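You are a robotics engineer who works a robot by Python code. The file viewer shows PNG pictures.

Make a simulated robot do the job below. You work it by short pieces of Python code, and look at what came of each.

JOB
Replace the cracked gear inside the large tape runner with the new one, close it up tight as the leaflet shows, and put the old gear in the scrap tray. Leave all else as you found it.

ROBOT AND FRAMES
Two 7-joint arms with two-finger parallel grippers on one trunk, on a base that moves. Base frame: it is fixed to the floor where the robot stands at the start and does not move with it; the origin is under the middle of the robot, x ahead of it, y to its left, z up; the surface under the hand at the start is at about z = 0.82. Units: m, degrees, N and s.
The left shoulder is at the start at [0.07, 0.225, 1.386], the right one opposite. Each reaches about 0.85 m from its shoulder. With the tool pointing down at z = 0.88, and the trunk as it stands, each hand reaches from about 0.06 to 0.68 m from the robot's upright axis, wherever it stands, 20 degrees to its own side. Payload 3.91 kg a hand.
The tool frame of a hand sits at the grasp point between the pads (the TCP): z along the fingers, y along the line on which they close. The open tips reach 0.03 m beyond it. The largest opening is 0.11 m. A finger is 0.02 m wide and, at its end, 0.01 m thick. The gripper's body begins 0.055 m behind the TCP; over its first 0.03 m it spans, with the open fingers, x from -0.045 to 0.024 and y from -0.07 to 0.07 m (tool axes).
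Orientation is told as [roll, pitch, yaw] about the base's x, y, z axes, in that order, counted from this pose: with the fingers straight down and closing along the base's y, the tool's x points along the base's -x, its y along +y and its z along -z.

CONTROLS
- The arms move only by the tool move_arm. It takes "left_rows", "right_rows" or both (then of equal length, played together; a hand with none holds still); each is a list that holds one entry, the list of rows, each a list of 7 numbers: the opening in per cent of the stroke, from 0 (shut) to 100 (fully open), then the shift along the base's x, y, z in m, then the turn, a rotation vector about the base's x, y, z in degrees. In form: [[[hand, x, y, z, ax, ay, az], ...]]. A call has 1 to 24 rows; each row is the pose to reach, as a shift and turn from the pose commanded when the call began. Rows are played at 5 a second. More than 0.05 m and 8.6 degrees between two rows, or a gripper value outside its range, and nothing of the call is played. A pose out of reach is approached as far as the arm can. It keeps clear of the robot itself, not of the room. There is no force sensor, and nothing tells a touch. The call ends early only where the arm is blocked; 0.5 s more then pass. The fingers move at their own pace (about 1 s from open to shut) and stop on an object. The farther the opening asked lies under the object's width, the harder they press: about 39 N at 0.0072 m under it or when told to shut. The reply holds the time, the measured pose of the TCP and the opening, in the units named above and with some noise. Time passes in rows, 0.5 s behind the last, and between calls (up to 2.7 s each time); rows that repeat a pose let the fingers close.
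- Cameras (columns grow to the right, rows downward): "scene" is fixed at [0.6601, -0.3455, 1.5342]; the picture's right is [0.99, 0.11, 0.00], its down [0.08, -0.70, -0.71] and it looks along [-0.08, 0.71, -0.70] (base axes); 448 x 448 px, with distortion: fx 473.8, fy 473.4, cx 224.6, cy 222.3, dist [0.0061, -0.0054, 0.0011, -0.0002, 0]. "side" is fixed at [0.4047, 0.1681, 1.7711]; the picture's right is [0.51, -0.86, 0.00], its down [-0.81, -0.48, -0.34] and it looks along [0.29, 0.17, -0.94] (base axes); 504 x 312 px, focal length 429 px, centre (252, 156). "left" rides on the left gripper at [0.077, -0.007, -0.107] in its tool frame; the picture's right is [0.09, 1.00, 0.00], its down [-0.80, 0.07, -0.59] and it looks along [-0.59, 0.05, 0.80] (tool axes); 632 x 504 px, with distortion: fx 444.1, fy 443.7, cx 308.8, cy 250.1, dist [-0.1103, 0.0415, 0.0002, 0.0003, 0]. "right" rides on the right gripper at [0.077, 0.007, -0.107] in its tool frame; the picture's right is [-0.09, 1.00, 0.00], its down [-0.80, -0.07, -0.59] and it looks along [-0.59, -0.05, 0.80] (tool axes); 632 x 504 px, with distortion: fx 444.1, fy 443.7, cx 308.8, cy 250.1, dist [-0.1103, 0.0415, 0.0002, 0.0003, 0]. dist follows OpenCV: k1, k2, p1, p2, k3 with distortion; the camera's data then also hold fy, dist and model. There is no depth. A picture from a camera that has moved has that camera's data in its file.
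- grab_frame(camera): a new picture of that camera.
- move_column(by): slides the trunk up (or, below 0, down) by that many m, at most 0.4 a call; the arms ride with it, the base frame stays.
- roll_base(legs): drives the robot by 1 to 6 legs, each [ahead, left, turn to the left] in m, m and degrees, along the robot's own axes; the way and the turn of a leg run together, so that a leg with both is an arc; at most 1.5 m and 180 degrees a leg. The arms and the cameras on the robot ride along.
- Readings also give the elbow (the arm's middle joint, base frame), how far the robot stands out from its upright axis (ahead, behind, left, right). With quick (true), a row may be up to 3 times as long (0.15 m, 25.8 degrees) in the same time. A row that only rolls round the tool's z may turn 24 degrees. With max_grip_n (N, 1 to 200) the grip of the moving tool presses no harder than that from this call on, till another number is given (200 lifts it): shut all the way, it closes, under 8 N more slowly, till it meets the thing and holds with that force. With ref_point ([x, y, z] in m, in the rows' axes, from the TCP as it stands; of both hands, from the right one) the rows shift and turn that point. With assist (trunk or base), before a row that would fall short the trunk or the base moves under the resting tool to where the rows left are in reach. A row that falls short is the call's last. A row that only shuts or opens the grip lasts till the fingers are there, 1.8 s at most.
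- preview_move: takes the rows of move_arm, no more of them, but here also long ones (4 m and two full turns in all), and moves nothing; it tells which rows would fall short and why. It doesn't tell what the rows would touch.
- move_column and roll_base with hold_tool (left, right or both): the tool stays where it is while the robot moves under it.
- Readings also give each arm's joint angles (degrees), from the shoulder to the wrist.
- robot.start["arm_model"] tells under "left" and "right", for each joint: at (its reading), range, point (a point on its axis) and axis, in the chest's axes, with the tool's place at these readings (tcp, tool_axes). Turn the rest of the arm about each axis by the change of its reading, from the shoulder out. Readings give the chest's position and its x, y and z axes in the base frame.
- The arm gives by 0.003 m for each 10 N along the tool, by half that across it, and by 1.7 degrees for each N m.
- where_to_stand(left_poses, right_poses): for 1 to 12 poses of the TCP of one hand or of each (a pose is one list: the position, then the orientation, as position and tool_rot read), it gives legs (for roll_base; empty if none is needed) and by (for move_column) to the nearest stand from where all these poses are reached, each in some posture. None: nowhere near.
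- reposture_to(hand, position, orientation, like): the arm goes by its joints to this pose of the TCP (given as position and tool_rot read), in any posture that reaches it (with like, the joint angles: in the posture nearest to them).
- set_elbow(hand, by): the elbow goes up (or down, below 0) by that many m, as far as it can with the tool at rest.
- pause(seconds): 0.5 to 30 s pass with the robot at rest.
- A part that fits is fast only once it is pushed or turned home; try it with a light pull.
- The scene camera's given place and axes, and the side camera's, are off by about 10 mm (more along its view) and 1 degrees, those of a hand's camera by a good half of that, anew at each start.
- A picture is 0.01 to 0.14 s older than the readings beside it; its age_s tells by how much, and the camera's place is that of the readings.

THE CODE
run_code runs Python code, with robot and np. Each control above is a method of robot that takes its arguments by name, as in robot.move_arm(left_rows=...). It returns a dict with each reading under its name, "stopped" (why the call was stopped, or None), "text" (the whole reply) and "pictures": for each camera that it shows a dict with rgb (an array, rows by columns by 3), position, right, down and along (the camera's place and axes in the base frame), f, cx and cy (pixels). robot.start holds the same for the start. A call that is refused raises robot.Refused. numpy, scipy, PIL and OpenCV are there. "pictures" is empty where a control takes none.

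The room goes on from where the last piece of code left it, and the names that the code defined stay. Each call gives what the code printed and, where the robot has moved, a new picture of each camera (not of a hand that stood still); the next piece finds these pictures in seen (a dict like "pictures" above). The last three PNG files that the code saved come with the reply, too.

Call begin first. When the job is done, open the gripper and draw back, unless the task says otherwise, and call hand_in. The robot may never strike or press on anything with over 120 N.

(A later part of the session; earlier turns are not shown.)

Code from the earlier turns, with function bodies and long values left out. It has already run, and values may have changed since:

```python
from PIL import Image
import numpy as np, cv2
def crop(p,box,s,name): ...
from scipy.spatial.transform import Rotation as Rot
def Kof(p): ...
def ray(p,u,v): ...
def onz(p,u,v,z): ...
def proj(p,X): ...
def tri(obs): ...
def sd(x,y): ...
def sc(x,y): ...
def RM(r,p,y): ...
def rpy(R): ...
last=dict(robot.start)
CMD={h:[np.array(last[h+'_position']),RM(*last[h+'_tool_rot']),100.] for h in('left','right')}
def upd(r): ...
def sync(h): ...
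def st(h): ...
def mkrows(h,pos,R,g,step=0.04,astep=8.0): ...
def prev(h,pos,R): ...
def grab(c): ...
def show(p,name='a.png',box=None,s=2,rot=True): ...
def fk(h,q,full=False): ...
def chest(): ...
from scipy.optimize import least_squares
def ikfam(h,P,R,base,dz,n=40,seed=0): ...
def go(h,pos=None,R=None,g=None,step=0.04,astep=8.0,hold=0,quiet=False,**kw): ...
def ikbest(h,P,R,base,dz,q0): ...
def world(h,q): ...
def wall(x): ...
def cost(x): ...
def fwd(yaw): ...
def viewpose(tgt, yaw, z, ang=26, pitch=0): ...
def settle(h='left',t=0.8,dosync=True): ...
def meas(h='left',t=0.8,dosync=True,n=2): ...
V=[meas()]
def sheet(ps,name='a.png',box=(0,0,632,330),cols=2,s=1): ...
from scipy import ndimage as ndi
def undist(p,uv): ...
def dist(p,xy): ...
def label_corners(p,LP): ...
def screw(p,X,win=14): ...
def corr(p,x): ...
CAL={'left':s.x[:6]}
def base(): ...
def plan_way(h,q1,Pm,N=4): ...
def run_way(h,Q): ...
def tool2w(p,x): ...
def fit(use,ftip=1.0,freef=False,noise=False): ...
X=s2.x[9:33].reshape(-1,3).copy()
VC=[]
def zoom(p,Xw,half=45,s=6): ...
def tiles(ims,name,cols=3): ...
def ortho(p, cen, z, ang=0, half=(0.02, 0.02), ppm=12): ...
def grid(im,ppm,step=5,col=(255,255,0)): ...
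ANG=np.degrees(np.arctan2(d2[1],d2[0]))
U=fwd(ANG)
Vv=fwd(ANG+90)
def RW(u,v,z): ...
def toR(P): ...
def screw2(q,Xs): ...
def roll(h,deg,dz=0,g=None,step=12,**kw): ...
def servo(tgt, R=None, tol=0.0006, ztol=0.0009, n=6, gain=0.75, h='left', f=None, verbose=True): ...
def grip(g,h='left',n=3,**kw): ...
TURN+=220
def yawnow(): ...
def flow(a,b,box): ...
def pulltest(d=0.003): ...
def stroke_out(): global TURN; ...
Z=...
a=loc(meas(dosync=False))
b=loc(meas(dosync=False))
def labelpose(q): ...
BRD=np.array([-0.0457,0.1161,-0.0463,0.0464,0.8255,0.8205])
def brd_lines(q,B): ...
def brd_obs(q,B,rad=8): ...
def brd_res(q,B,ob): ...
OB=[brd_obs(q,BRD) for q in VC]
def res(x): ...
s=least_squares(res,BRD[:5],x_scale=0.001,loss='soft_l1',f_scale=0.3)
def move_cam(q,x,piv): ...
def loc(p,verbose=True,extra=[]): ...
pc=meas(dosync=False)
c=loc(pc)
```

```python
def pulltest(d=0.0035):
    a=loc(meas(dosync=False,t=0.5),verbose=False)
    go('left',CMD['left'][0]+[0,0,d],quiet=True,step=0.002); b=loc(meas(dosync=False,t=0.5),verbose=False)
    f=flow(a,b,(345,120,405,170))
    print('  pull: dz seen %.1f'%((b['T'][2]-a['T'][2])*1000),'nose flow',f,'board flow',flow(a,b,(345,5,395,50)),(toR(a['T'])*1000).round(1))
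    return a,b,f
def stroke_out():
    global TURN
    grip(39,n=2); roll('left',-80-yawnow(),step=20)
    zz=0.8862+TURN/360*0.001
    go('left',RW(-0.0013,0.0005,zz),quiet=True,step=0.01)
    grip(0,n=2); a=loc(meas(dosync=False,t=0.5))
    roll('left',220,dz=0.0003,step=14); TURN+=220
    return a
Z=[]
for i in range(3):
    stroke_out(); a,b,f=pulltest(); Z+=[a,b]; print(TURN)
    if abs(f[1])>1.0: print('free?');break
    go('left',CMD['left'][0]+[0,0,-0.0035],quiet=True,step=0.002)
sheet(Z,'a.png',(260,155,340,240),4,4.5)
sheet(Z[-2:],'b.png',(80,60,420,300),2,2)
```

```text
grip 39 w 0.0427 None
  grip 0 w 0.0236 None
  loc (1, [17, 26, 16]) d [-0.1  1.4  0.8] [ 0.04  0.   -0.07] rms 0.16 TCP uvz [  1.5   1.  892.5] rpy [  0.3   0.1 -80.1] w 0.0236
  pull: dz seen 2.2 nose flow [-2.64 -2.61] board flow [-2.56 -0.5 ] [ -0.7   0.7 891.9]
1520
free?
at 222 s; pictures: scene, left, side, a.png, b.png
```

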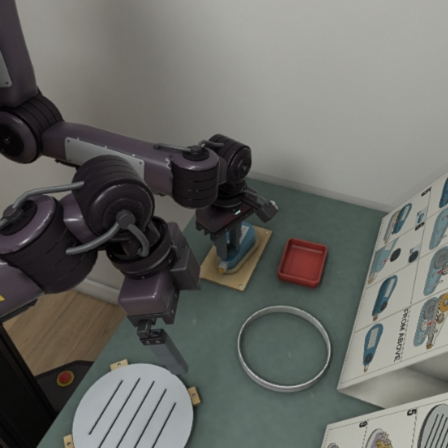

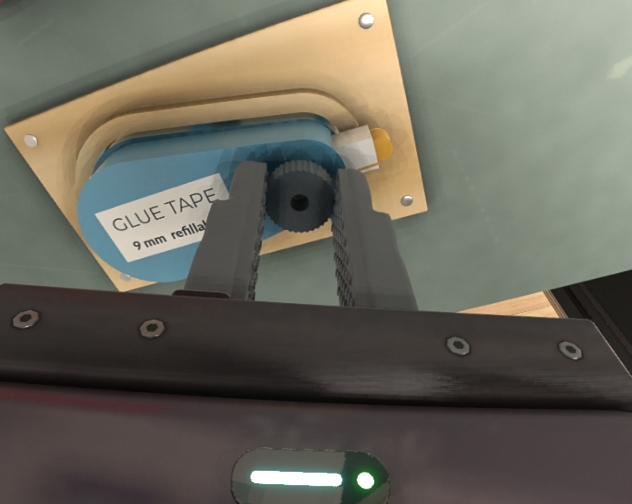

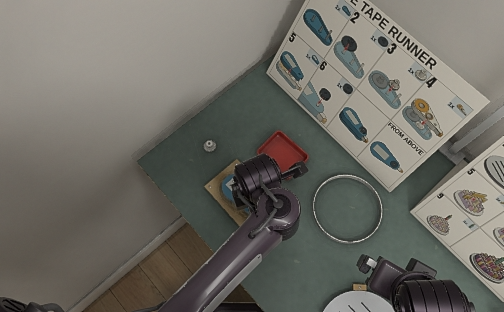

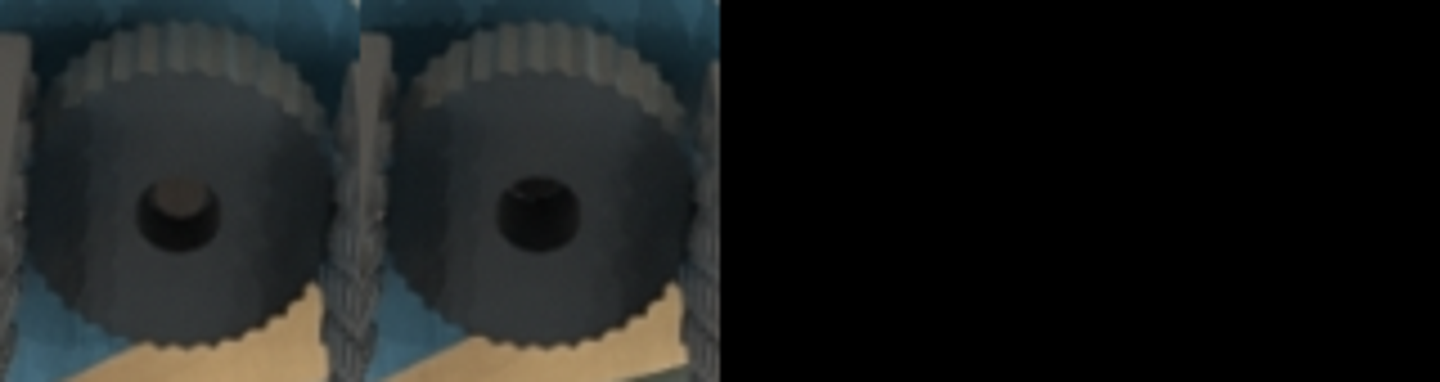

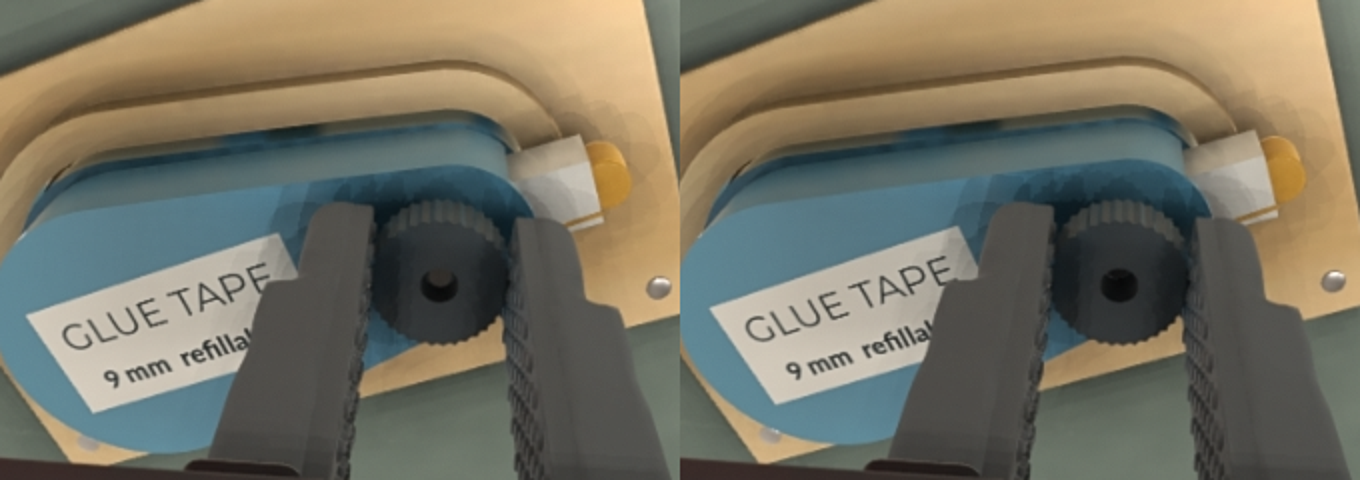

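```python
go('left',CMD['left'][0]+[0,0,0.012],quiet=True,step=0.002); a=loc(meas(dosync=False))
go('left',CMD['left'][0]+[0,0,0.02],quiet=True,step=0.005); b=loc(meas(dosync=False))
sheet([a,b],'b.png',(80,40,440,300),2,2)
def vortho(p,A,d,half=(0.03,0.012),ppm=12):
    # picture on the vertical plane through A along d
    W,H=int(half[0]*2000*ppm),int(half[1]*2000*ppm)
    a,b=np.meshgrid((np.arange(W)-W/2)/ppm/1000,-(np.arange(H)-H/2)/ppm/1000)
    Pw=np.array(A)+a.reshape(-1,1)*d+b.reshape(-1,1)*np.array([0,0,1.])
    uv=proj(p,Pw)
    return cv2.remap(p['rgb'],uv[:,0].reshape(H,W).astype(np.float32),uv[:,1].reshape(H,W).astype(np.float32),cv2.INTER_CUBIC)
tiles([grid(vortho(VC[10],RW(-0.03,BRD[3],0.82),-U,(0.03,0.012),10),10),grid(vortho(VC[10],RW(0.1,BRD[3],0.82),-U,(0.03,0.012),10),10),
       grid(vortho(VC[10],RW(0.03,0.0215,0.84),-U,(0.03,0.024),10),10)[:240],grid(vortho(VC[10],RW(0.03,0.0215,0.84),-U,(0.03,0.024),10),10)[240:]],'a.png',2)
Image.fromarray(grid(ortho(VC[6],RW(0.035,0,0),0.8555,ANG,(0.075,0.04),9),9)).save('c.png')
```

```text
loc (4, [22, 24, 15]) d [-0.5 -0.3  0.5] [-0.04  0.07 -0.04] rms 0.31 TCP uvz [ -0.3   1.2 906. ] rpy [  0.1   0.2 140. ] w 0.0236
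  loc (4, [21, 24, 13]) d [ 0.   0.5 -1.2] [-0.08  0.02 -0.09] rms 0.34 TCP uvz [ -0.5  -0.2 925.1] rpy [  0.1   0.2 139.9] w 0.0236
at 227 s; pictures: scene, left, side, b.png, a.png, c.png
```

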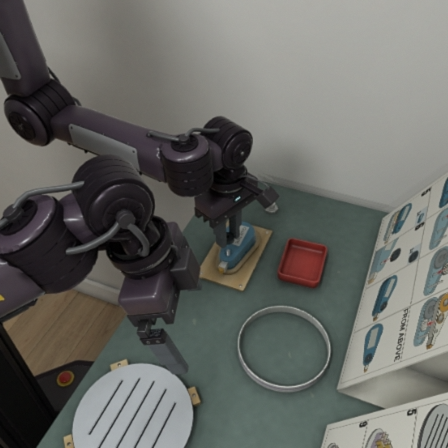

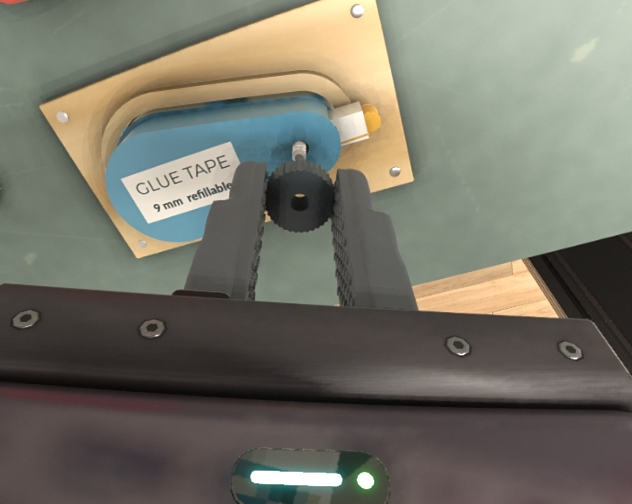

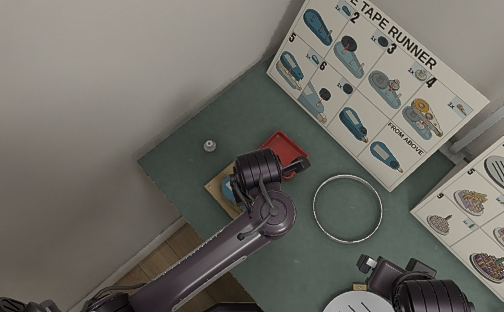

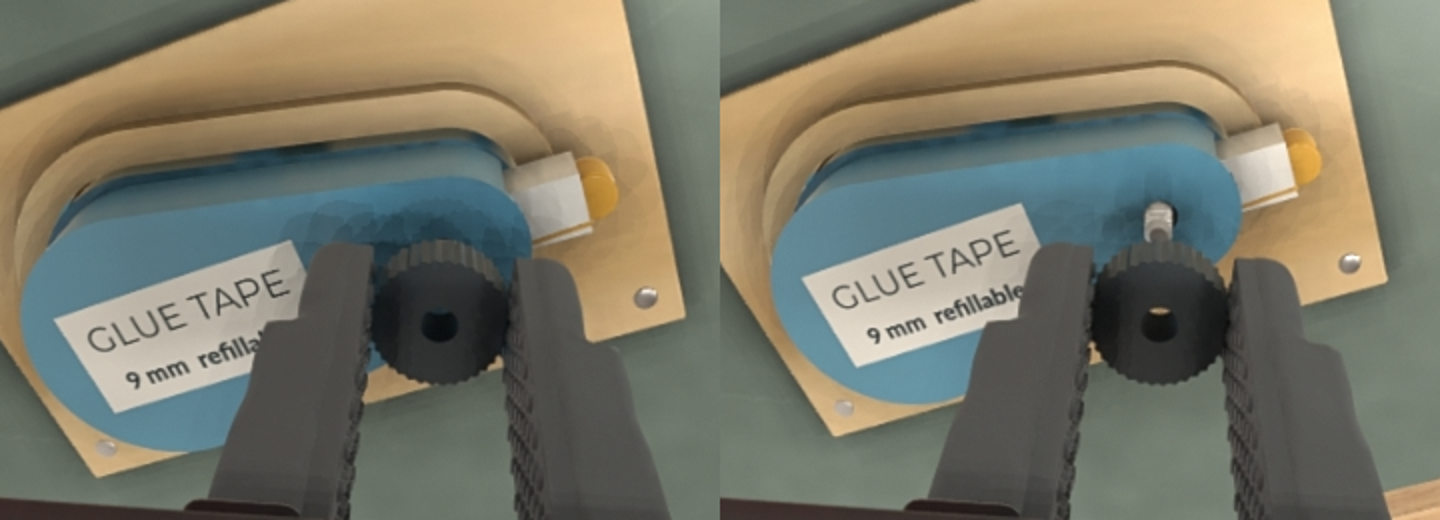

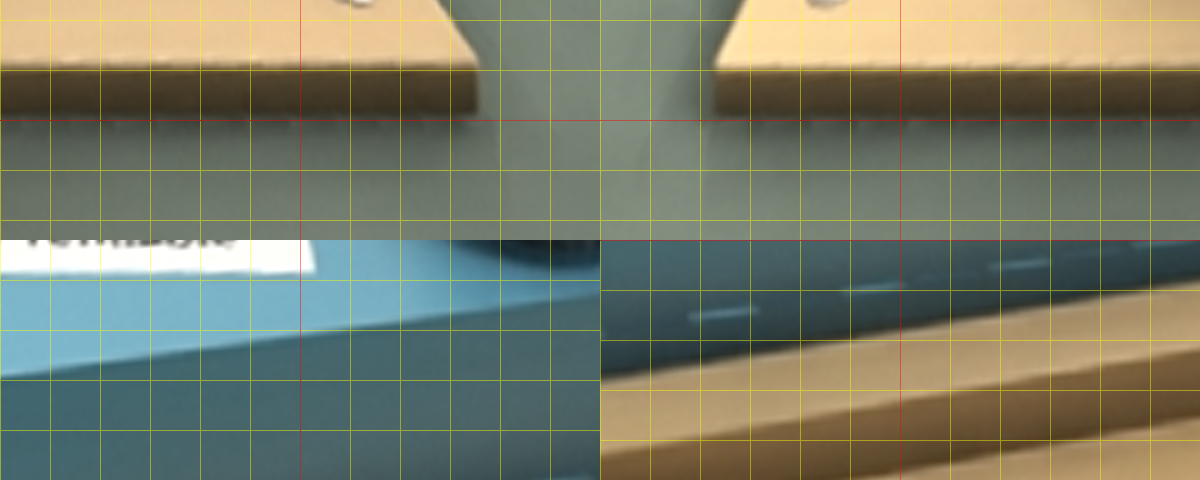

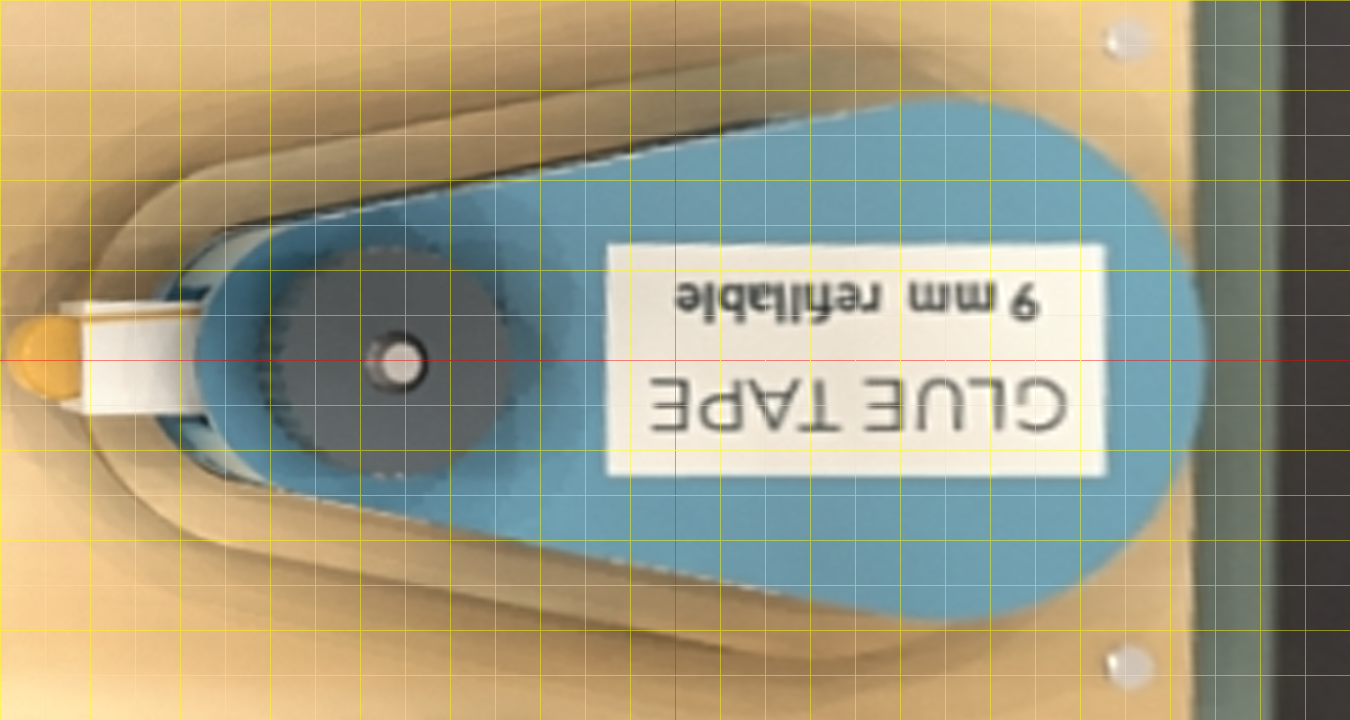

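```python
ZT=0.8204;BRD[5]=ZT
sync('right');go('right',[0.54,-0.14,1.06],RM(0,-15,0))
go('left',RW(0.135,0.092,0.925),RM(0,0,70),quiet=True)
go('left',RW(0.135,0.092,0.875),RM(0,0,-17),quiet=True); q=loc(meas(dosync=False))
def descend(dz,step=0.003,h='left',**kw): go(h,CMD[h][0]+[0,0,dz],step=step,quiet=True,**kw)
def tool_pt(q,u,v,axis,val):
    o,r=ray(q,u,v);ot=q['R'].T@(o-q['T']);rt=q['R'].T@r;return ot+rt*(val-ot[axis])/rt[axis]
print(tool_pt(q,299.5,202.5,0,0)*1000,toR(CMD['left'][0])*1000)
descend(0.856-q['T'][2]); q=loc(meas(dosync=False))
```

```text
right [ 0.5405 -0.138   1.0627] [0.1, -15.2, 0.1] w 0.1097 j [-26.9, 1.5, -1.6, 135.8, -0.1, -93.6, 2.2] elb [0.1419, -0.1521, 1.1507] stop None
   err mm [0.5 2.  2.7]
  loc (0, []) d [0. 0. 0.] [0. 0. 0.] rms 0 TCP uvz [135.8  91.7 875.8] rpy [  0.    0.1 -17. ] w 0.0231
[ 0.      0.0922 21.3829] [135.  92. 875.]
  loc (0, []) d [0. 0. 0.] [0. 0. 0.] rms 0 TCP uvz [136.6  92.  856.4] rpy [  0.    0.1 -17. ] w 0.0231
at 237 s; pictures: scene, right, left, side
```

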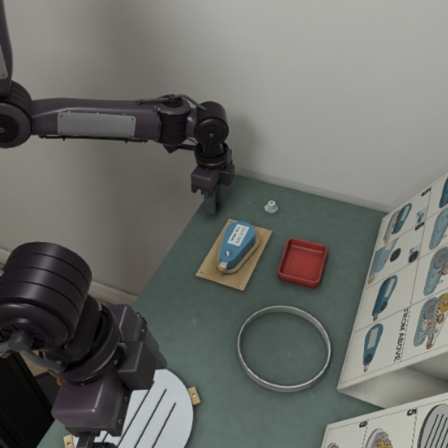

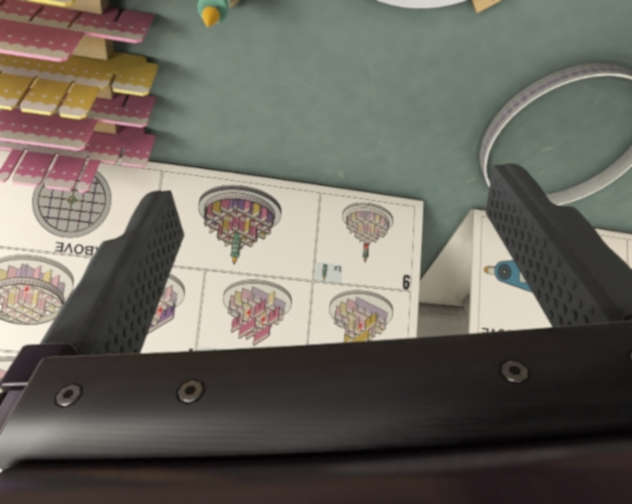

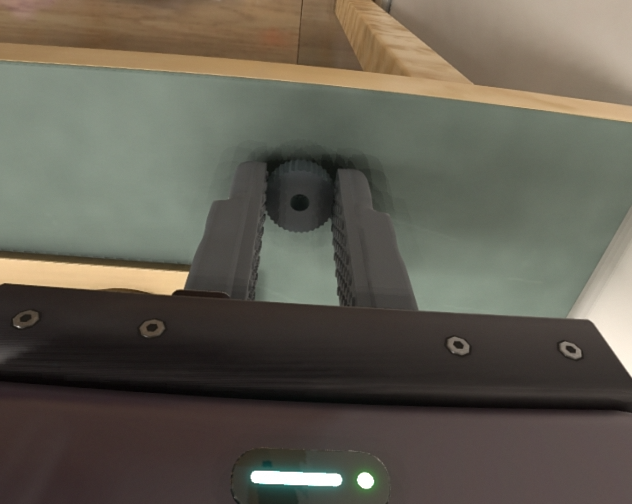

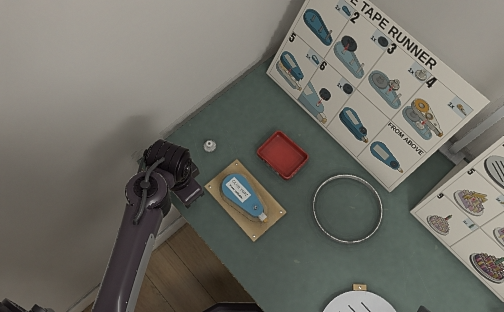

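```python
descend(-0.0048,0.002); q=loc(meas(dosync=False))
grip(45); q2=loc(meas(dosync=False)); KNOBP=RW(*toR(q['T'])[:2],ZT+0.0105)
descend(0.07,0.02); q3=loc(meas(dosync=False))
go('left',RW(0.045,0,0.925),RM(0,0,ANG),g=80,quiet=True); q4=loc(meas(dosync=False)); print(labelpose(q4))
sheet([q,q2,q3,q4],'a.png',(0,0,632,330),2,1.1)
```

```text
loc (0, []) d [0. 0. 0.] [0. 0. 0.] rms 0 TCP uvz [137.3  92.2 852.8] rpy [  0.    0.1 -17. ] w 0.0231
  grip 45 w 0.0494 None
  loc (0, []) d [0. 0. 0.] [0. 0. 0.] rms 0 TCP uvz [137.4  92.3 853.1] rpy [  0.    0.2 -17. ] w 0.0494
  loc (1, []) d [-0.4 -1.5  0. ] [-0.03  0.01 -0.05] rms 0.1 TCP uvz [135.5  91.8 921.8] rpy [ -0.    0.2 -17.1] w 0.0494
  loc (1, [24, 29, 31]) d [-1.  -1.7 -0.8] [-0.04  0.04 -0.09] rms 0.17 TCP uvz [ 45.2   1.8 926.3] rpy [ 0.   0.4 72.5] w 0.0884
(array([-0.2932,  2.0429,  0.2736]), array([-0.3917,  0.4384,  0.566 ]), np.float64(0.3918410163657605))
at 247 s; pictures: scene, left, side, a.png
```

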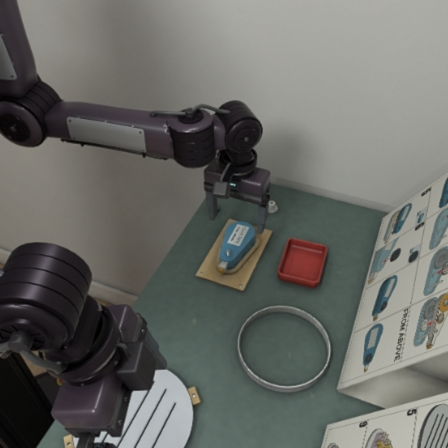

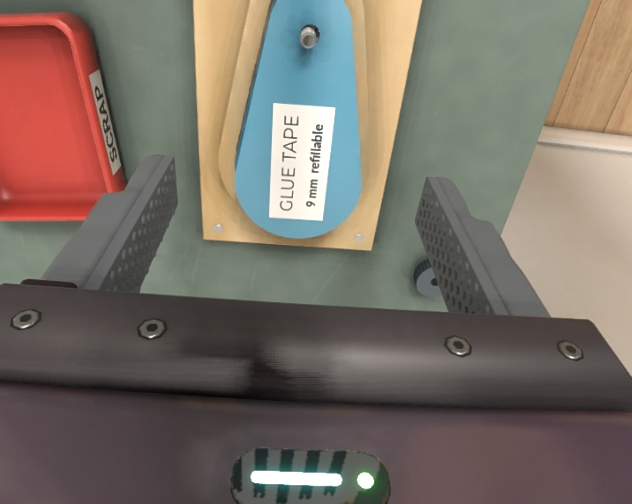

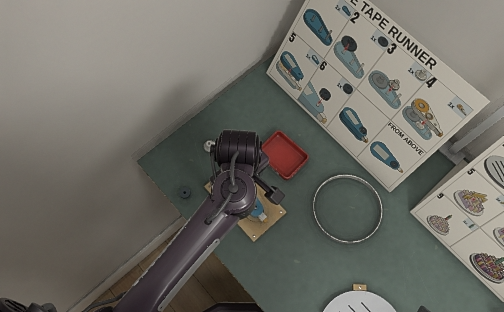

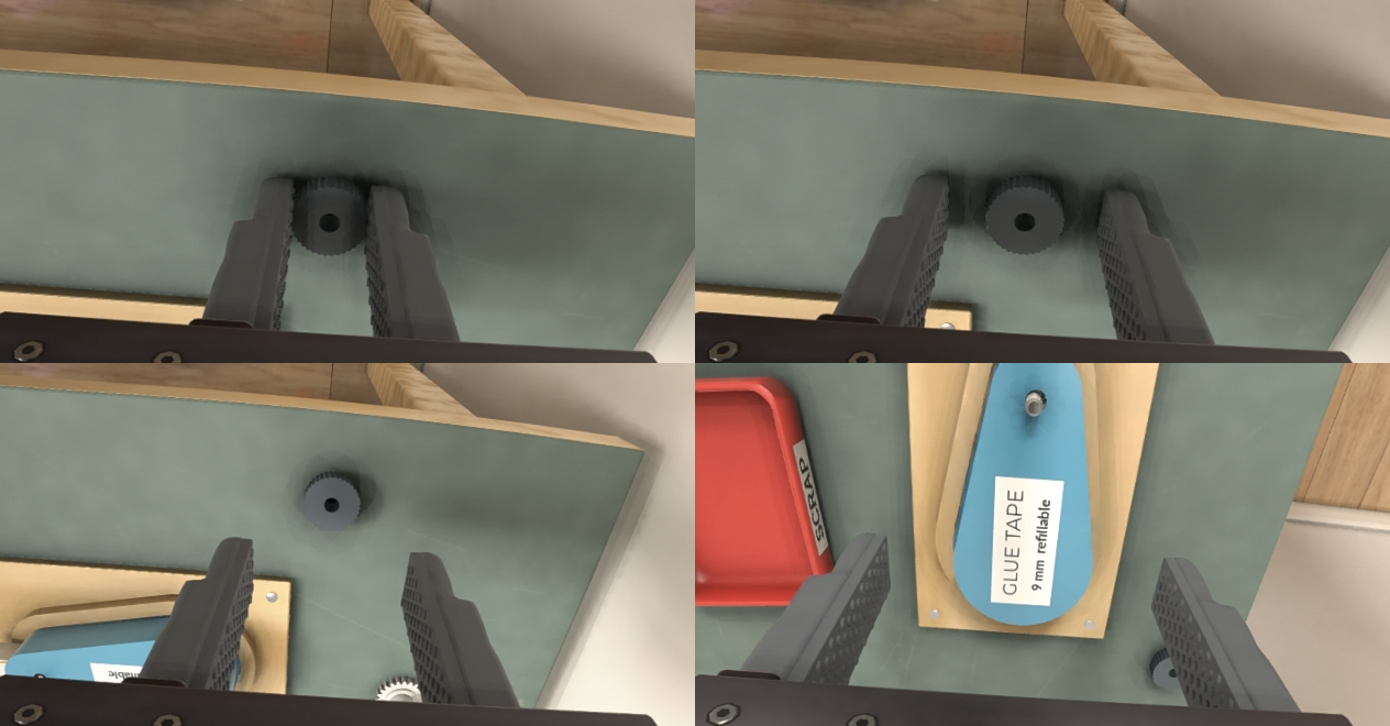

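```python
def simcam(q,P):
    qq=dict(q);qq['position']=q['position']+(np.array(P)-q['T']);return qq
for u in (0.045,0.05,0.055,0.06):
    print(u,proj(simcam(q4,RW(u,0.002,0.8735)),RW(0,0.002,0.8555)))
Image.fromarray(grid(ortho(q4,RW(0.0,0,0),0.8555,ANG,(0.02,0.02),15),15)).save('b.png')
go('left',RW(0.052,0.0015,0.895),RM(0,0,ANG+0.4),g=72,quiet=True,step=0.01); q=loc(meas(dosync=False))
e=RW(0.052,0.002,0.8735)-q['T']; go('left',CMD['left'][0]+e,quiet=True,step=0.005); q=loc(meas(dosync=False)); print(labelpose(q))
show(q,'a.png',(100,0,520,310),2.5,rot=False)
```

```text
0.045 [[312.6785  67.1417]]
0.05 [[314.4142  48.6426]]
0.055 [[316.2204  29.4373]]
0.06 [[318.1004   9.4916]]
  loc (2, [23, 20, 30]) d [-0.5 -0.4  0.2] [-0.03  0.04 -0.05] rms 0.27 TCP uvz [ 52.5   1.2 895.5] rpy [ 0.   0.3 72.9] w 0.0794
  loc (2, [12, 18, 28]) d [ 0.2 -0.2  0.9] [ 0.04  0.01 -0.03] rms 0.76 TCP uvz [ 53.5   1.9 875.4] rpy [ 0.   0.4 73.2] w 0.0794
(array([-0.1361,  2.0783, -0.1399]), array([0.1143, 0.1348, 0.5621]), np.float64(0.41010234233030113))
at 251 s; pictures: scene, left, side, b.png, a.png
```

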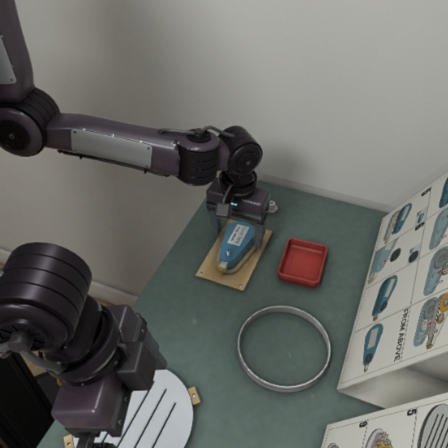

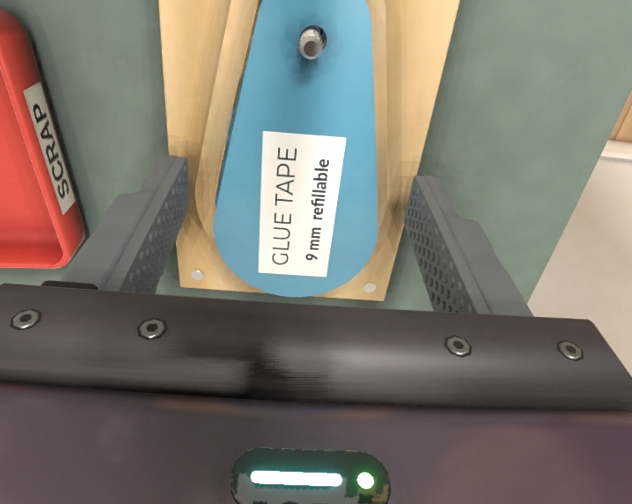

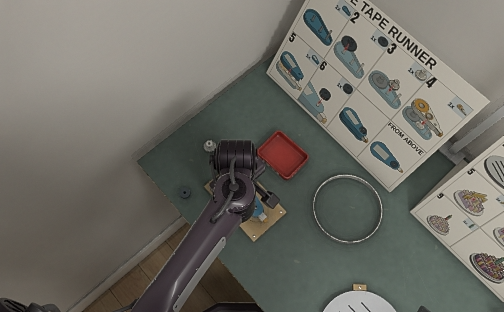

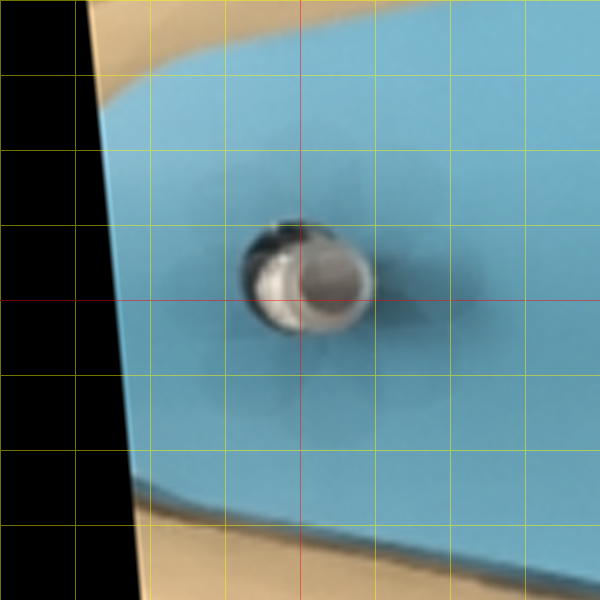

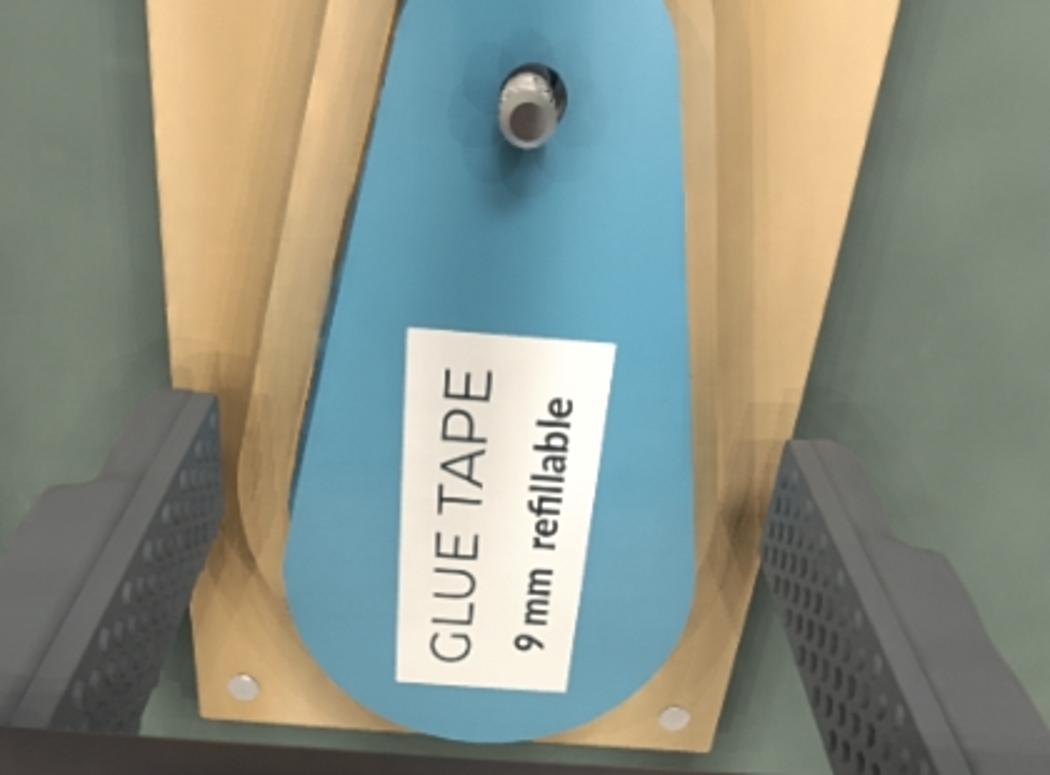

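```python
go('left',CMD['left'][0]+U*0.003+[0,0,-0.002],quiet=True); q=loc(meas(dosync=False))
grip(0,max_grip_n=18); COV0=loc(meas(dosync=False)); print(labelpose(COV0),toR(CMD['left'][0])*1000)
Z=[COV0]
for d in (0.004,0.005):
    descend(d,0.0015); Z.append(loc(meas(dosync=False))); print(labelpose(Z[-1]))
sheet(Z,'a.png',(150,0,470,310),3,1.5)
```

```text
loc (2, [17, 17, 26]) d [-1.9 -1.   0.3] [-0.02  0.11 -0.08] rms 0.74 TCP uvz [ 55.1   2.8 873.2] rpy [ 0.1  0.3 73. ] w 0.0794
  grip 0 w 0.0584 None
  loc (1, [16, 17, 17]) d [-1.9 -1.   0.4] [-0.02  0.05 -0.1 ] rms 0.23 TCP uvz [ 54.3   3.3 873.3] rpy [ 0.1  0.3 73.1] w 0.0584
(array([-0.7292,  2.2889, -0.0727]), array([-0.2065,  0.1125,  0.9722]), np.float64(0.40966230011671134)) [ 54.4975   2.3159 870.979 ]
  loc (1, [13, 17, 17]) d [-0.7 -0.3  0.5] [0.02 0.02 0.04] rms 0.21 TCP uvz [ 54.8   1.8 875.7] rpy [ 0.   0.3 73.2] w 0.0584
(array([-0.7856,  2.4135,  3.4788]), array([-0.2176,  0.2473,  1.0142]), np.float64(0.4394887303938733))
  loc (1, [9, 16, 19]) d [-0.1  0.7  0.5] [ 0.03  0.   -0.01] rms 0.19 TCP uvz [ 56.7   3.2 882.9] rpy [ 0.   0.3 73.2] w 0.0584
(array([-1.369 ,  3.1154,  8.7482]), array([-0.2625,  0.1262,  1.0144]), np.float64(0.4105966662831047))
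at 259 s; pictures: scene, left, side, a.png
```

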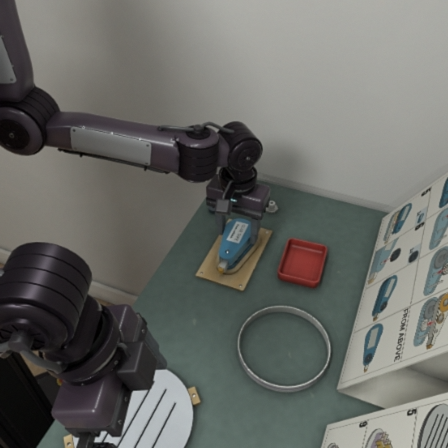

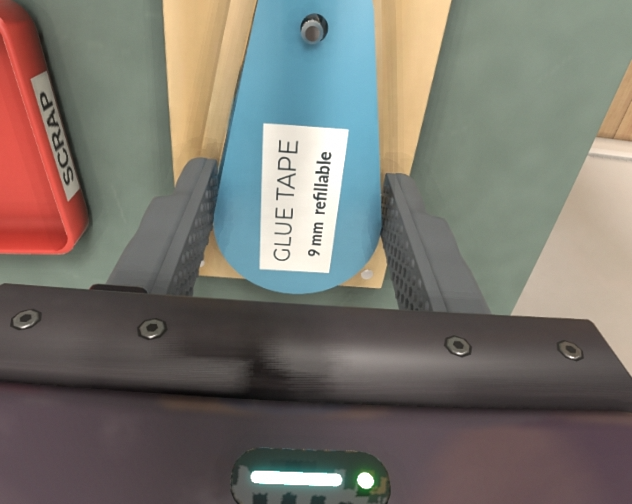

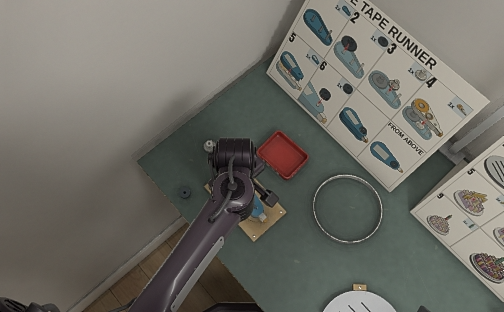

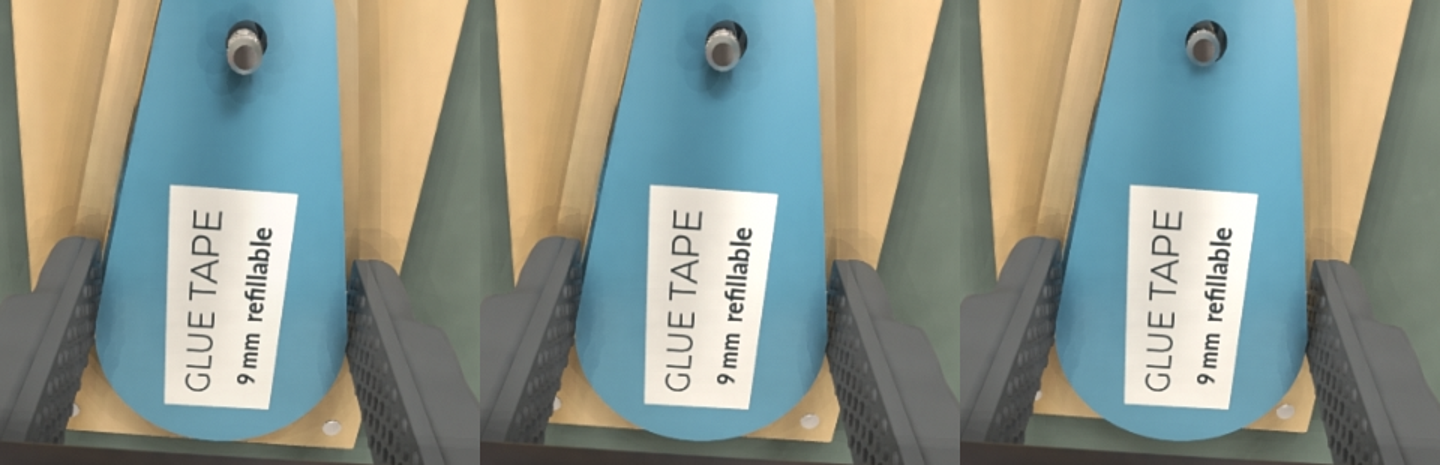

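```python
for p in V+[pc]:
    A=np.array([p['right'],p['down'],p['along']]).T
    print((p['R'].T@(p['position']-p['P'])*1000).round(2),Rot.from_matrix(p['R'].T@A).as_rotvec(degrees=True).round(2))
for i in range(4):
    p=meas(dosync=False);print(p['P'],(p['R'].T@(p['position']-p['P'])*1000).round(2),p['position'],last['time'])
```

```text
[  78.29   -5.8  -106.11] [-29.46 -26.85  81.78]
[  77.85   -6.61 -106.38] [-29.49 -26.86  81.88]
[  78.12   -7.03 -105.2 ] [-29.51 -26.87  81.8 ]
[  76.82   -6.66 -106.51] [-29.43 -27.04  81.85]
[  76.19   -6.98 -105.01] [-29.44 -26.98  81.9 ]
[  78.7    -6.62 -104.7 ] [-29.5  -26.93  81.92]
[  79.1    -6.58 -105.64] [-29.48 -27.    81.86]
[  77.06   -4.1  -106.11] [-29.43 -27.18  81.84]
[  77.56   -5.41 -104.38] [-29.41 -27.11  82.  ]
[  79.77   -5.63 -106.22] [-29.45 -26.87  81.93]
[  77.79   -5.25 -106.58] [-29.6 -27.   81.8]
[  78.96   -8.55 -106.83] [-29.47 -26.96  81.77]
[  78.38   -6.8  -105.19] [-29.49 -27.05  81.84]
[  77.69   -4.95 -105.36] [-29.56 -26.91  81.78]
[0.6091 0.3155 0.8824] [  79.89   -6.4  -104.98] [0.5923 0.2377 0.9878] 259.8
[0.609  0.3155 0.8824] [  79.95   -6.53 -104.98] [0.5923 0.2376 0.9878] 260.6
[0.609  0.3155 0.8824] [  79.95   -6.53 -104.98] [0.5923 0.2376 0.9878] 261.4
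[0.609  0.3155 0.8824] [  79.95   -6.53 -104.98] [0.5923 0.2376 0.9878] 262.2
at 262 s; pictures: scene, side
```

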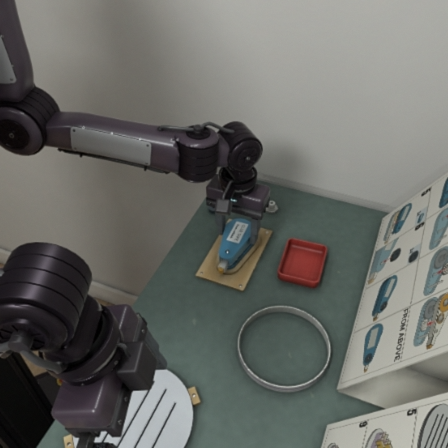

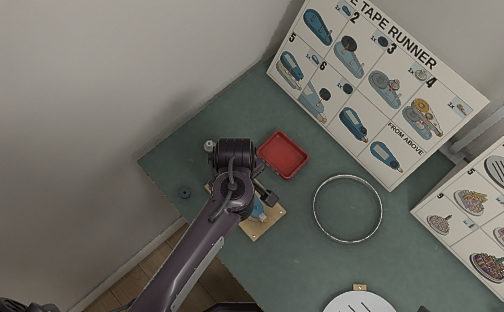

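```python
q12=corr(V[12],CAL['left']);A12=np.array([q12['right'],q12['down'],q12['along']]).T
MT=V[12]['R'].T@(q12['position']-V[12]['P']); MR=V[12]['R'].T@A12
print(MT*1000)
def loc(p,verbose=True,extra=[],board=True):
    q=corr(p,CAL[p['h']]);ob=list(extra)
    A=np.array([q['right'],q['down'],q['along']]).T;q['R']=A@MR.T
    T0=q['position']-q['R']@MT; Tm=(T0+p['P']+PB_)/2; q['position']=Tm+q['R']@MT
    for k in range(4 if board else 0):
        s=screw2(q,X[4+k])
        if s is not None: ob.append((X[4+k],s,1/0.3))
    eo=brd_obs(q,BRD) if board else [];ne=[len(xy) for k,xy in eo]
    def res(x):
        qq=move_cam(q,x,Tm)
        return np.concatenate([(proj(qq,Xk)[0]-uv)*w for Xk,uv,w in ob]+[brd_res(qq,BRD,eo)/0.6,x[:3]/0.0007,x[3:]/np.radians([0.08,0.08,0.1])])
    s=least_squares(res,np.zeros(6),x_scale=0.001,loss='soft_l1',f_scale=1.5)
    q=move_cam(q,s.x,Tm);q['d']=s.x;q['T']=Tm+s.x[:3];q['n']=(len(ob),ne)
    if verbose: print('  loc',q['n'],'d',(s.x[:3]*1000).round(1),'rms',(s.fun[:-6].std() if len(s.fun)>6 else 0).__round__(2),'TCP uvz',(toR(q['T'])*1000).round(1),'read',(toR(p['P'])*1000).round(1),'cmd',(toR(CMD['left'][0])*1000).round(1),'rpy',rpy(q['R']).round(1),'w',p['w'])
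    return q
PB_=np.zeros(3)
D=[]
for p in V:
    q=loc(p,False);D.append(q['T']-p['P']);print(((q['T']-p['P'])*1000).round(1),(p['R'].T@(q['T']-p['P'])*1000).round(1))
print(np.mean(D,0)*1000,np.std(D,0)*1000)
q=loc(meas(dosync=False));print(labelpose(q))
```

```text
[  75.5133   -5.1098 -110.31  ]
[ 0.4  0.6 -1.2] [-0.2  0.7  1.2]
[-0.2 -0.6  1.1] [ 0.1 -0.6 -1.1]
[-0.7 -0.6  0.1] [-0.2 -0.9 -0.1]
[-0.3 -0.6  1. ] [-0.7 -0.1 -1. ]
[-0.9 -0.2  0.1] [-0.4 -0.8 -0.1]
[-1.  -0.4  0.7] [ 1.1  0.  -0.6]
[-0.9  0.3  0.6] [-0.   1.  -0.6]
[-2.1  0.5  0.8] [-1.4  1.7 -0.8]
[-0.8  0.2  0.1] [ 0.1  0.8 -0.1]
[-1.1  0.5 -0.1] [ 0.7  1.  -0.2]
[-0.5  1.6  1.1] [ 0.3  1.4 -1.4]
[-0.4 -0.2  0.6] [-0.2 -0.5 -0.5]
[ 0.1  0.  -0.7] [-0.   0.   0.7]
[-0.6518  0.086   0.3143] [0.5981 0.6084 0.6717]
  loc (1, [9, 16, 18]) d [-0.5 -0.1  0.2] rms 0.21 TCP uvz [ 54.8   3.4 882.4] read [ 56.    2.9 882.4] cmd [ 54.5   2.3 880. ] rpy [-0.1  0.4 73.2] w 0.0584
(array([-1.3944,  3.1184,  8.6858]), array([-0.2221,  0.1333,  1.0374]), np.float64(0.47335454104380037))
at 263 s; pictures: scene, side
```

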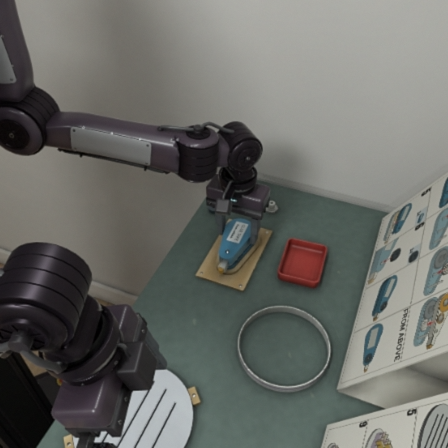

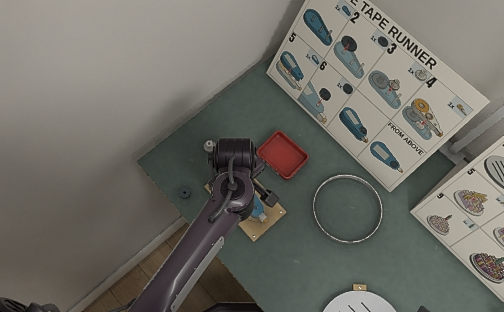

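```python
descend(0.012,0.002); a=loc(meas(dosync=False))
descend(0.028,0.005); b=loc(meas(dosync=False))
go('left',CMD['left'][0]-U*0.17+Vv*0.0,quiet=True,step=0.02); c=loc(meas(dosync=False))
sheet([a,b,c],'a.png',(100,0,520,310),3,1.2)
```

```text
loc (0, [4, 16, 19]) d [-1.4 -0.6  0.7] rms 0.14 TCP uvz [ 55.9   3.1 894. ] read [ 56.5   1.2 893.3] cmd [ 54.5   2.3 892. ] rpy [ 0.1  0.4 73.1] w 0.0584
  loc (0, [17, 19]) d [-0.4  0.1  0.5] rms 0.13 TCP uvz [ 56.4   2.3 921.2] read [ 56.3   2.  920.6] cmd [ 54.5   2.3 920. ] rpy [-0.   0.3 73.1] w 0.0584
  loc (0, [3, 6]) d [-0.5  0.1 -0.6] rms 0.23 TCP uvz [-114.2    4.2  921.9] read [-114.9    3.1  921.9] cmd [-115.5    2.3  920. ] rpy [-0.   0.3 73.2] w 0.0584
at 271 s; pictures: scene, left, side, a.png
```

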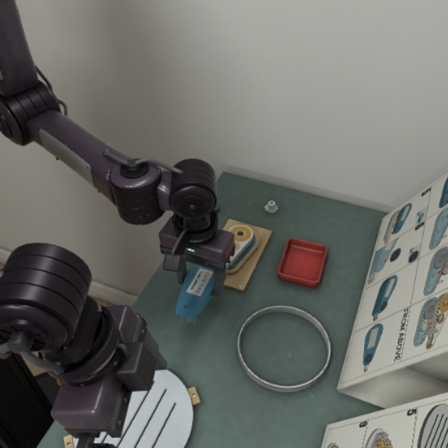

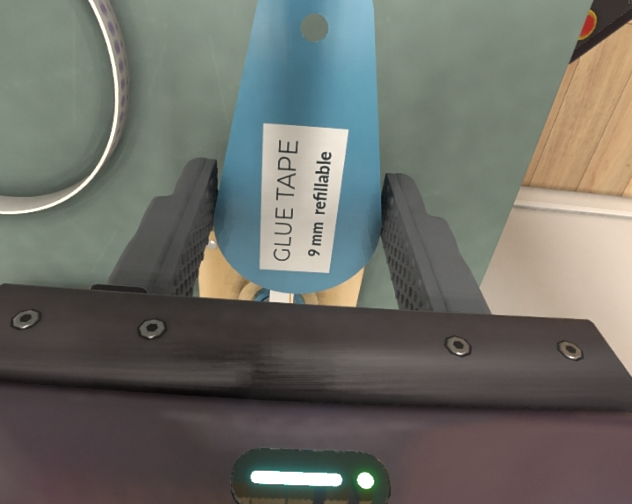

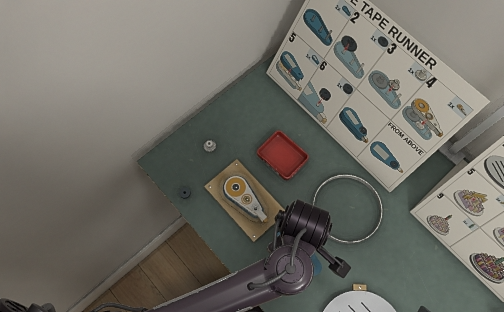

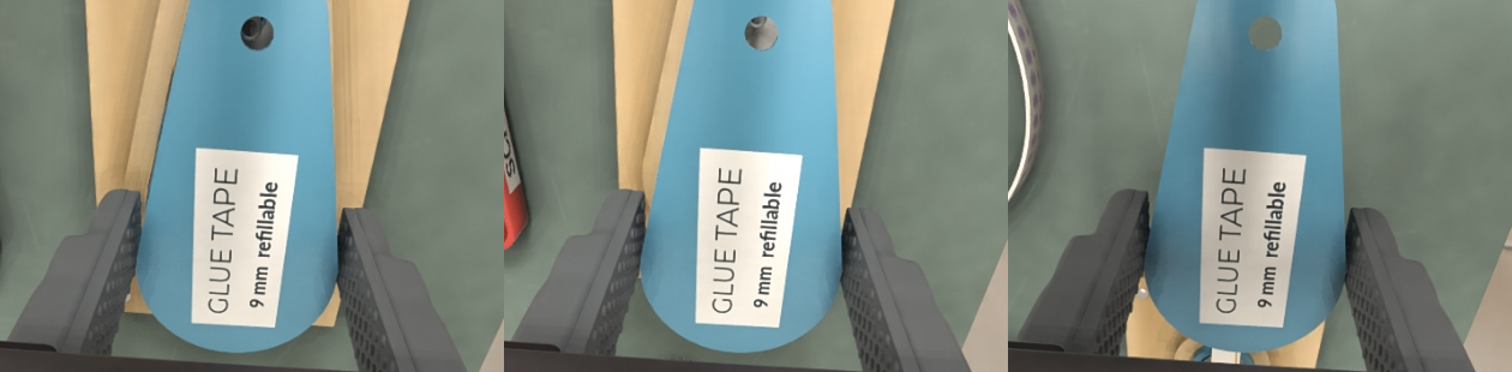

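```python
descend(-0.052,0.008); a=loc(meas(dosync=False))
for d in (-0.005,-0.003,-0.002,-0.002):
    descend(d,0.002); b=loc(meas(dosync=False,t=0.5)); print(flow(a,b,(255,110,360,280)))
```

```text
loc (0, []) d [0. 0. 0.] rms 0 TCP uvz [-114.9    2.9  869.3] read [-115.    2.  869.] cmd [-115.5    2.3  868. ] rpy [-0.   0.4 73.2] w 0.0584
  loc (0, []) d [0. 0. 0.] rms 0 TCP uvz [-115.4    3.2  864. ] read [-116.1    2.7  864.6] cmd [-115.5    2.3  863. ] rpy [ 0.   0.4 73.1] w 0.0584
[-0.01  0.01]
  loc (0, []) d [0. 0. 0.] rms 0 TCP uvz [-114.8    2.   861.3] read [-115.3    1.2  861.3] cmd [-115.5    2.3  860. ] rpy [-0.   0.3 73.2] w 0.0584
[0.01 0.  ]
  loc (0, []) d [0. 0. 0.] rms 0 TCP uvz [-115.6    1.5  858.1] read [-115.4    1.8  857.7] cmd [-115.5    2.3  858. ] rpy [-0.1  0.4 73.2] w 0.0584
[ 0.01 -0.01]
  loc (0, []) d [0. 0. 0.] rms 0 TCP uvz [-114.2    2.5  857.3] read [-114.4    2.1  857.6] cmd [-115.5    2.3  856. ] rpy [-0.   0.4 73. ] w 0.0584
[-0.01 -0.  ]
at 279 s; pictures: scene, left, side
```

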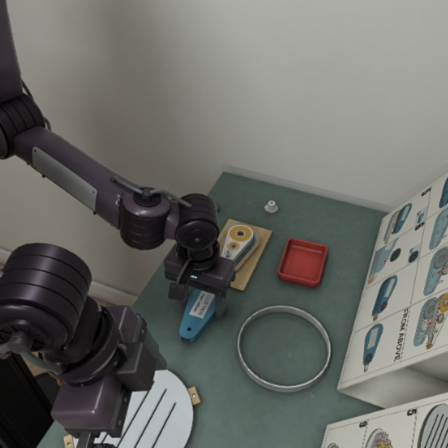

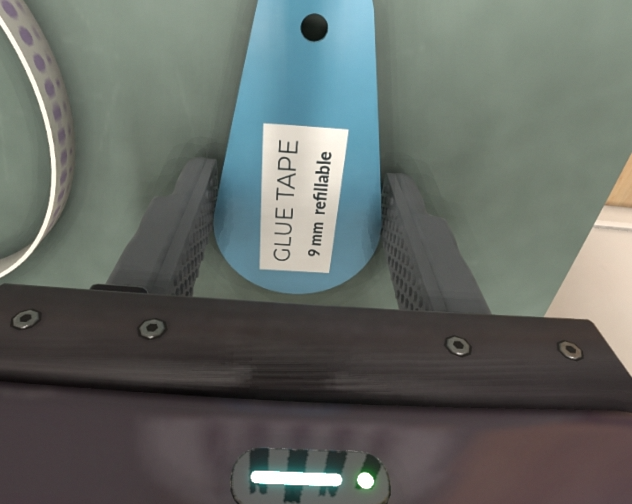

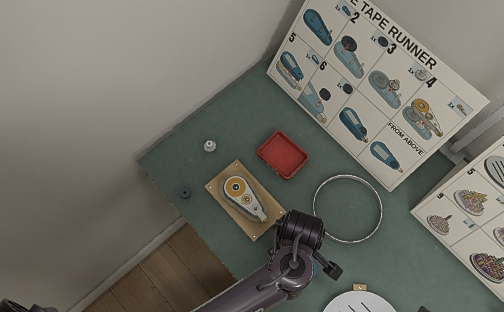

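```python
descend(-0.002,0.002); b=loc(meas(dosync=False,t=0.5)); print(flow(a,b,(255,110,360,280)))
grip(75); c=loc(meas(dosync=False)); print(flow(a,c,(255,110,360,280)),labelpose(c) if False else '')
COVP=(CMD['left'][0].copy(),CMD['left'][1].copy()); COVimg=c
descend(0.07,0.02)
W=[]
for yaw,z in [(ANG,0.915),(27,0.915),(-18,0.915),(-70,0.915)]:
    P,R=viewpose(RW(0.03,0,0.845),yaw,z,25); go('left',P,R,g=100,quiet=True); W.append(loc(meas(dosync=False)))
sheet(W,'a.png',(60,0,560,310),2,1.5)
```

```text
loc (0, []) d [0. 0. 0.] rms 0 TCP uvz [-114.9    2.6  855. ] read [-114.9    3.   854.2] cmd [-115.5    2.3  854. ] rpy [-0.   0.4 73.2] w 0.0584
[-0.    0.02]
  grip 75 w 0.0824 None
  loc (0, []) d [0. 0. 0.] rms 0 TCP uvz [-114.4    2.2  855.4] read [-114.4    1.9  855.6] cmd [-115.5    2.3  854. ] rpy [ 0.   0.4 73.2] w 0.0824
[-0.6   0.08] 
  loc (2, [24, 34, 36]) d [-1.1 -0.1  0.4] rms 0.18 TCP uvz [ 26.3   7.8 916.6] read [ 26.9   6.9 916.3] cmd [ 24.5   7.  915. ] rpy [ 0.2  0.4 72.6] w 0.1099
  loc (2, [11, 20, 40]) d [-0.5  0.5 -0.1] rms 0.14 TCP uvz [ 32.4   9.4 917. ] read [ 32.2   8.6 917.4] cmd [ 31.2   8.8 915. ] rpy [ 0.2  0.4 27.1] w 0.1099
  loc (3, [15, 10, 40]) d [-0.9  0.4  1.1] rms 0.21 TCP uvz [ 38.8   5.6 916.9] read [ 38.8   4.9 915. ] cmd [ 37.1   5.4 915. ] rpy [ -0.    0.4 -18. ] w 0.1099
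  loc (2, [17, 5, 40, 21]) d [-0.1  0.6 -0.4] rms 0.78 TCP uvz [ 39.2  -2.8 917. ] read [ 39.2  -3.  916.6] cmd [ 38.6  -2.2 915. ] rpy [ -0.1   0.3 -70. ] w 0.1099
at 293 s; pictures: scene, left, side, a.png
```

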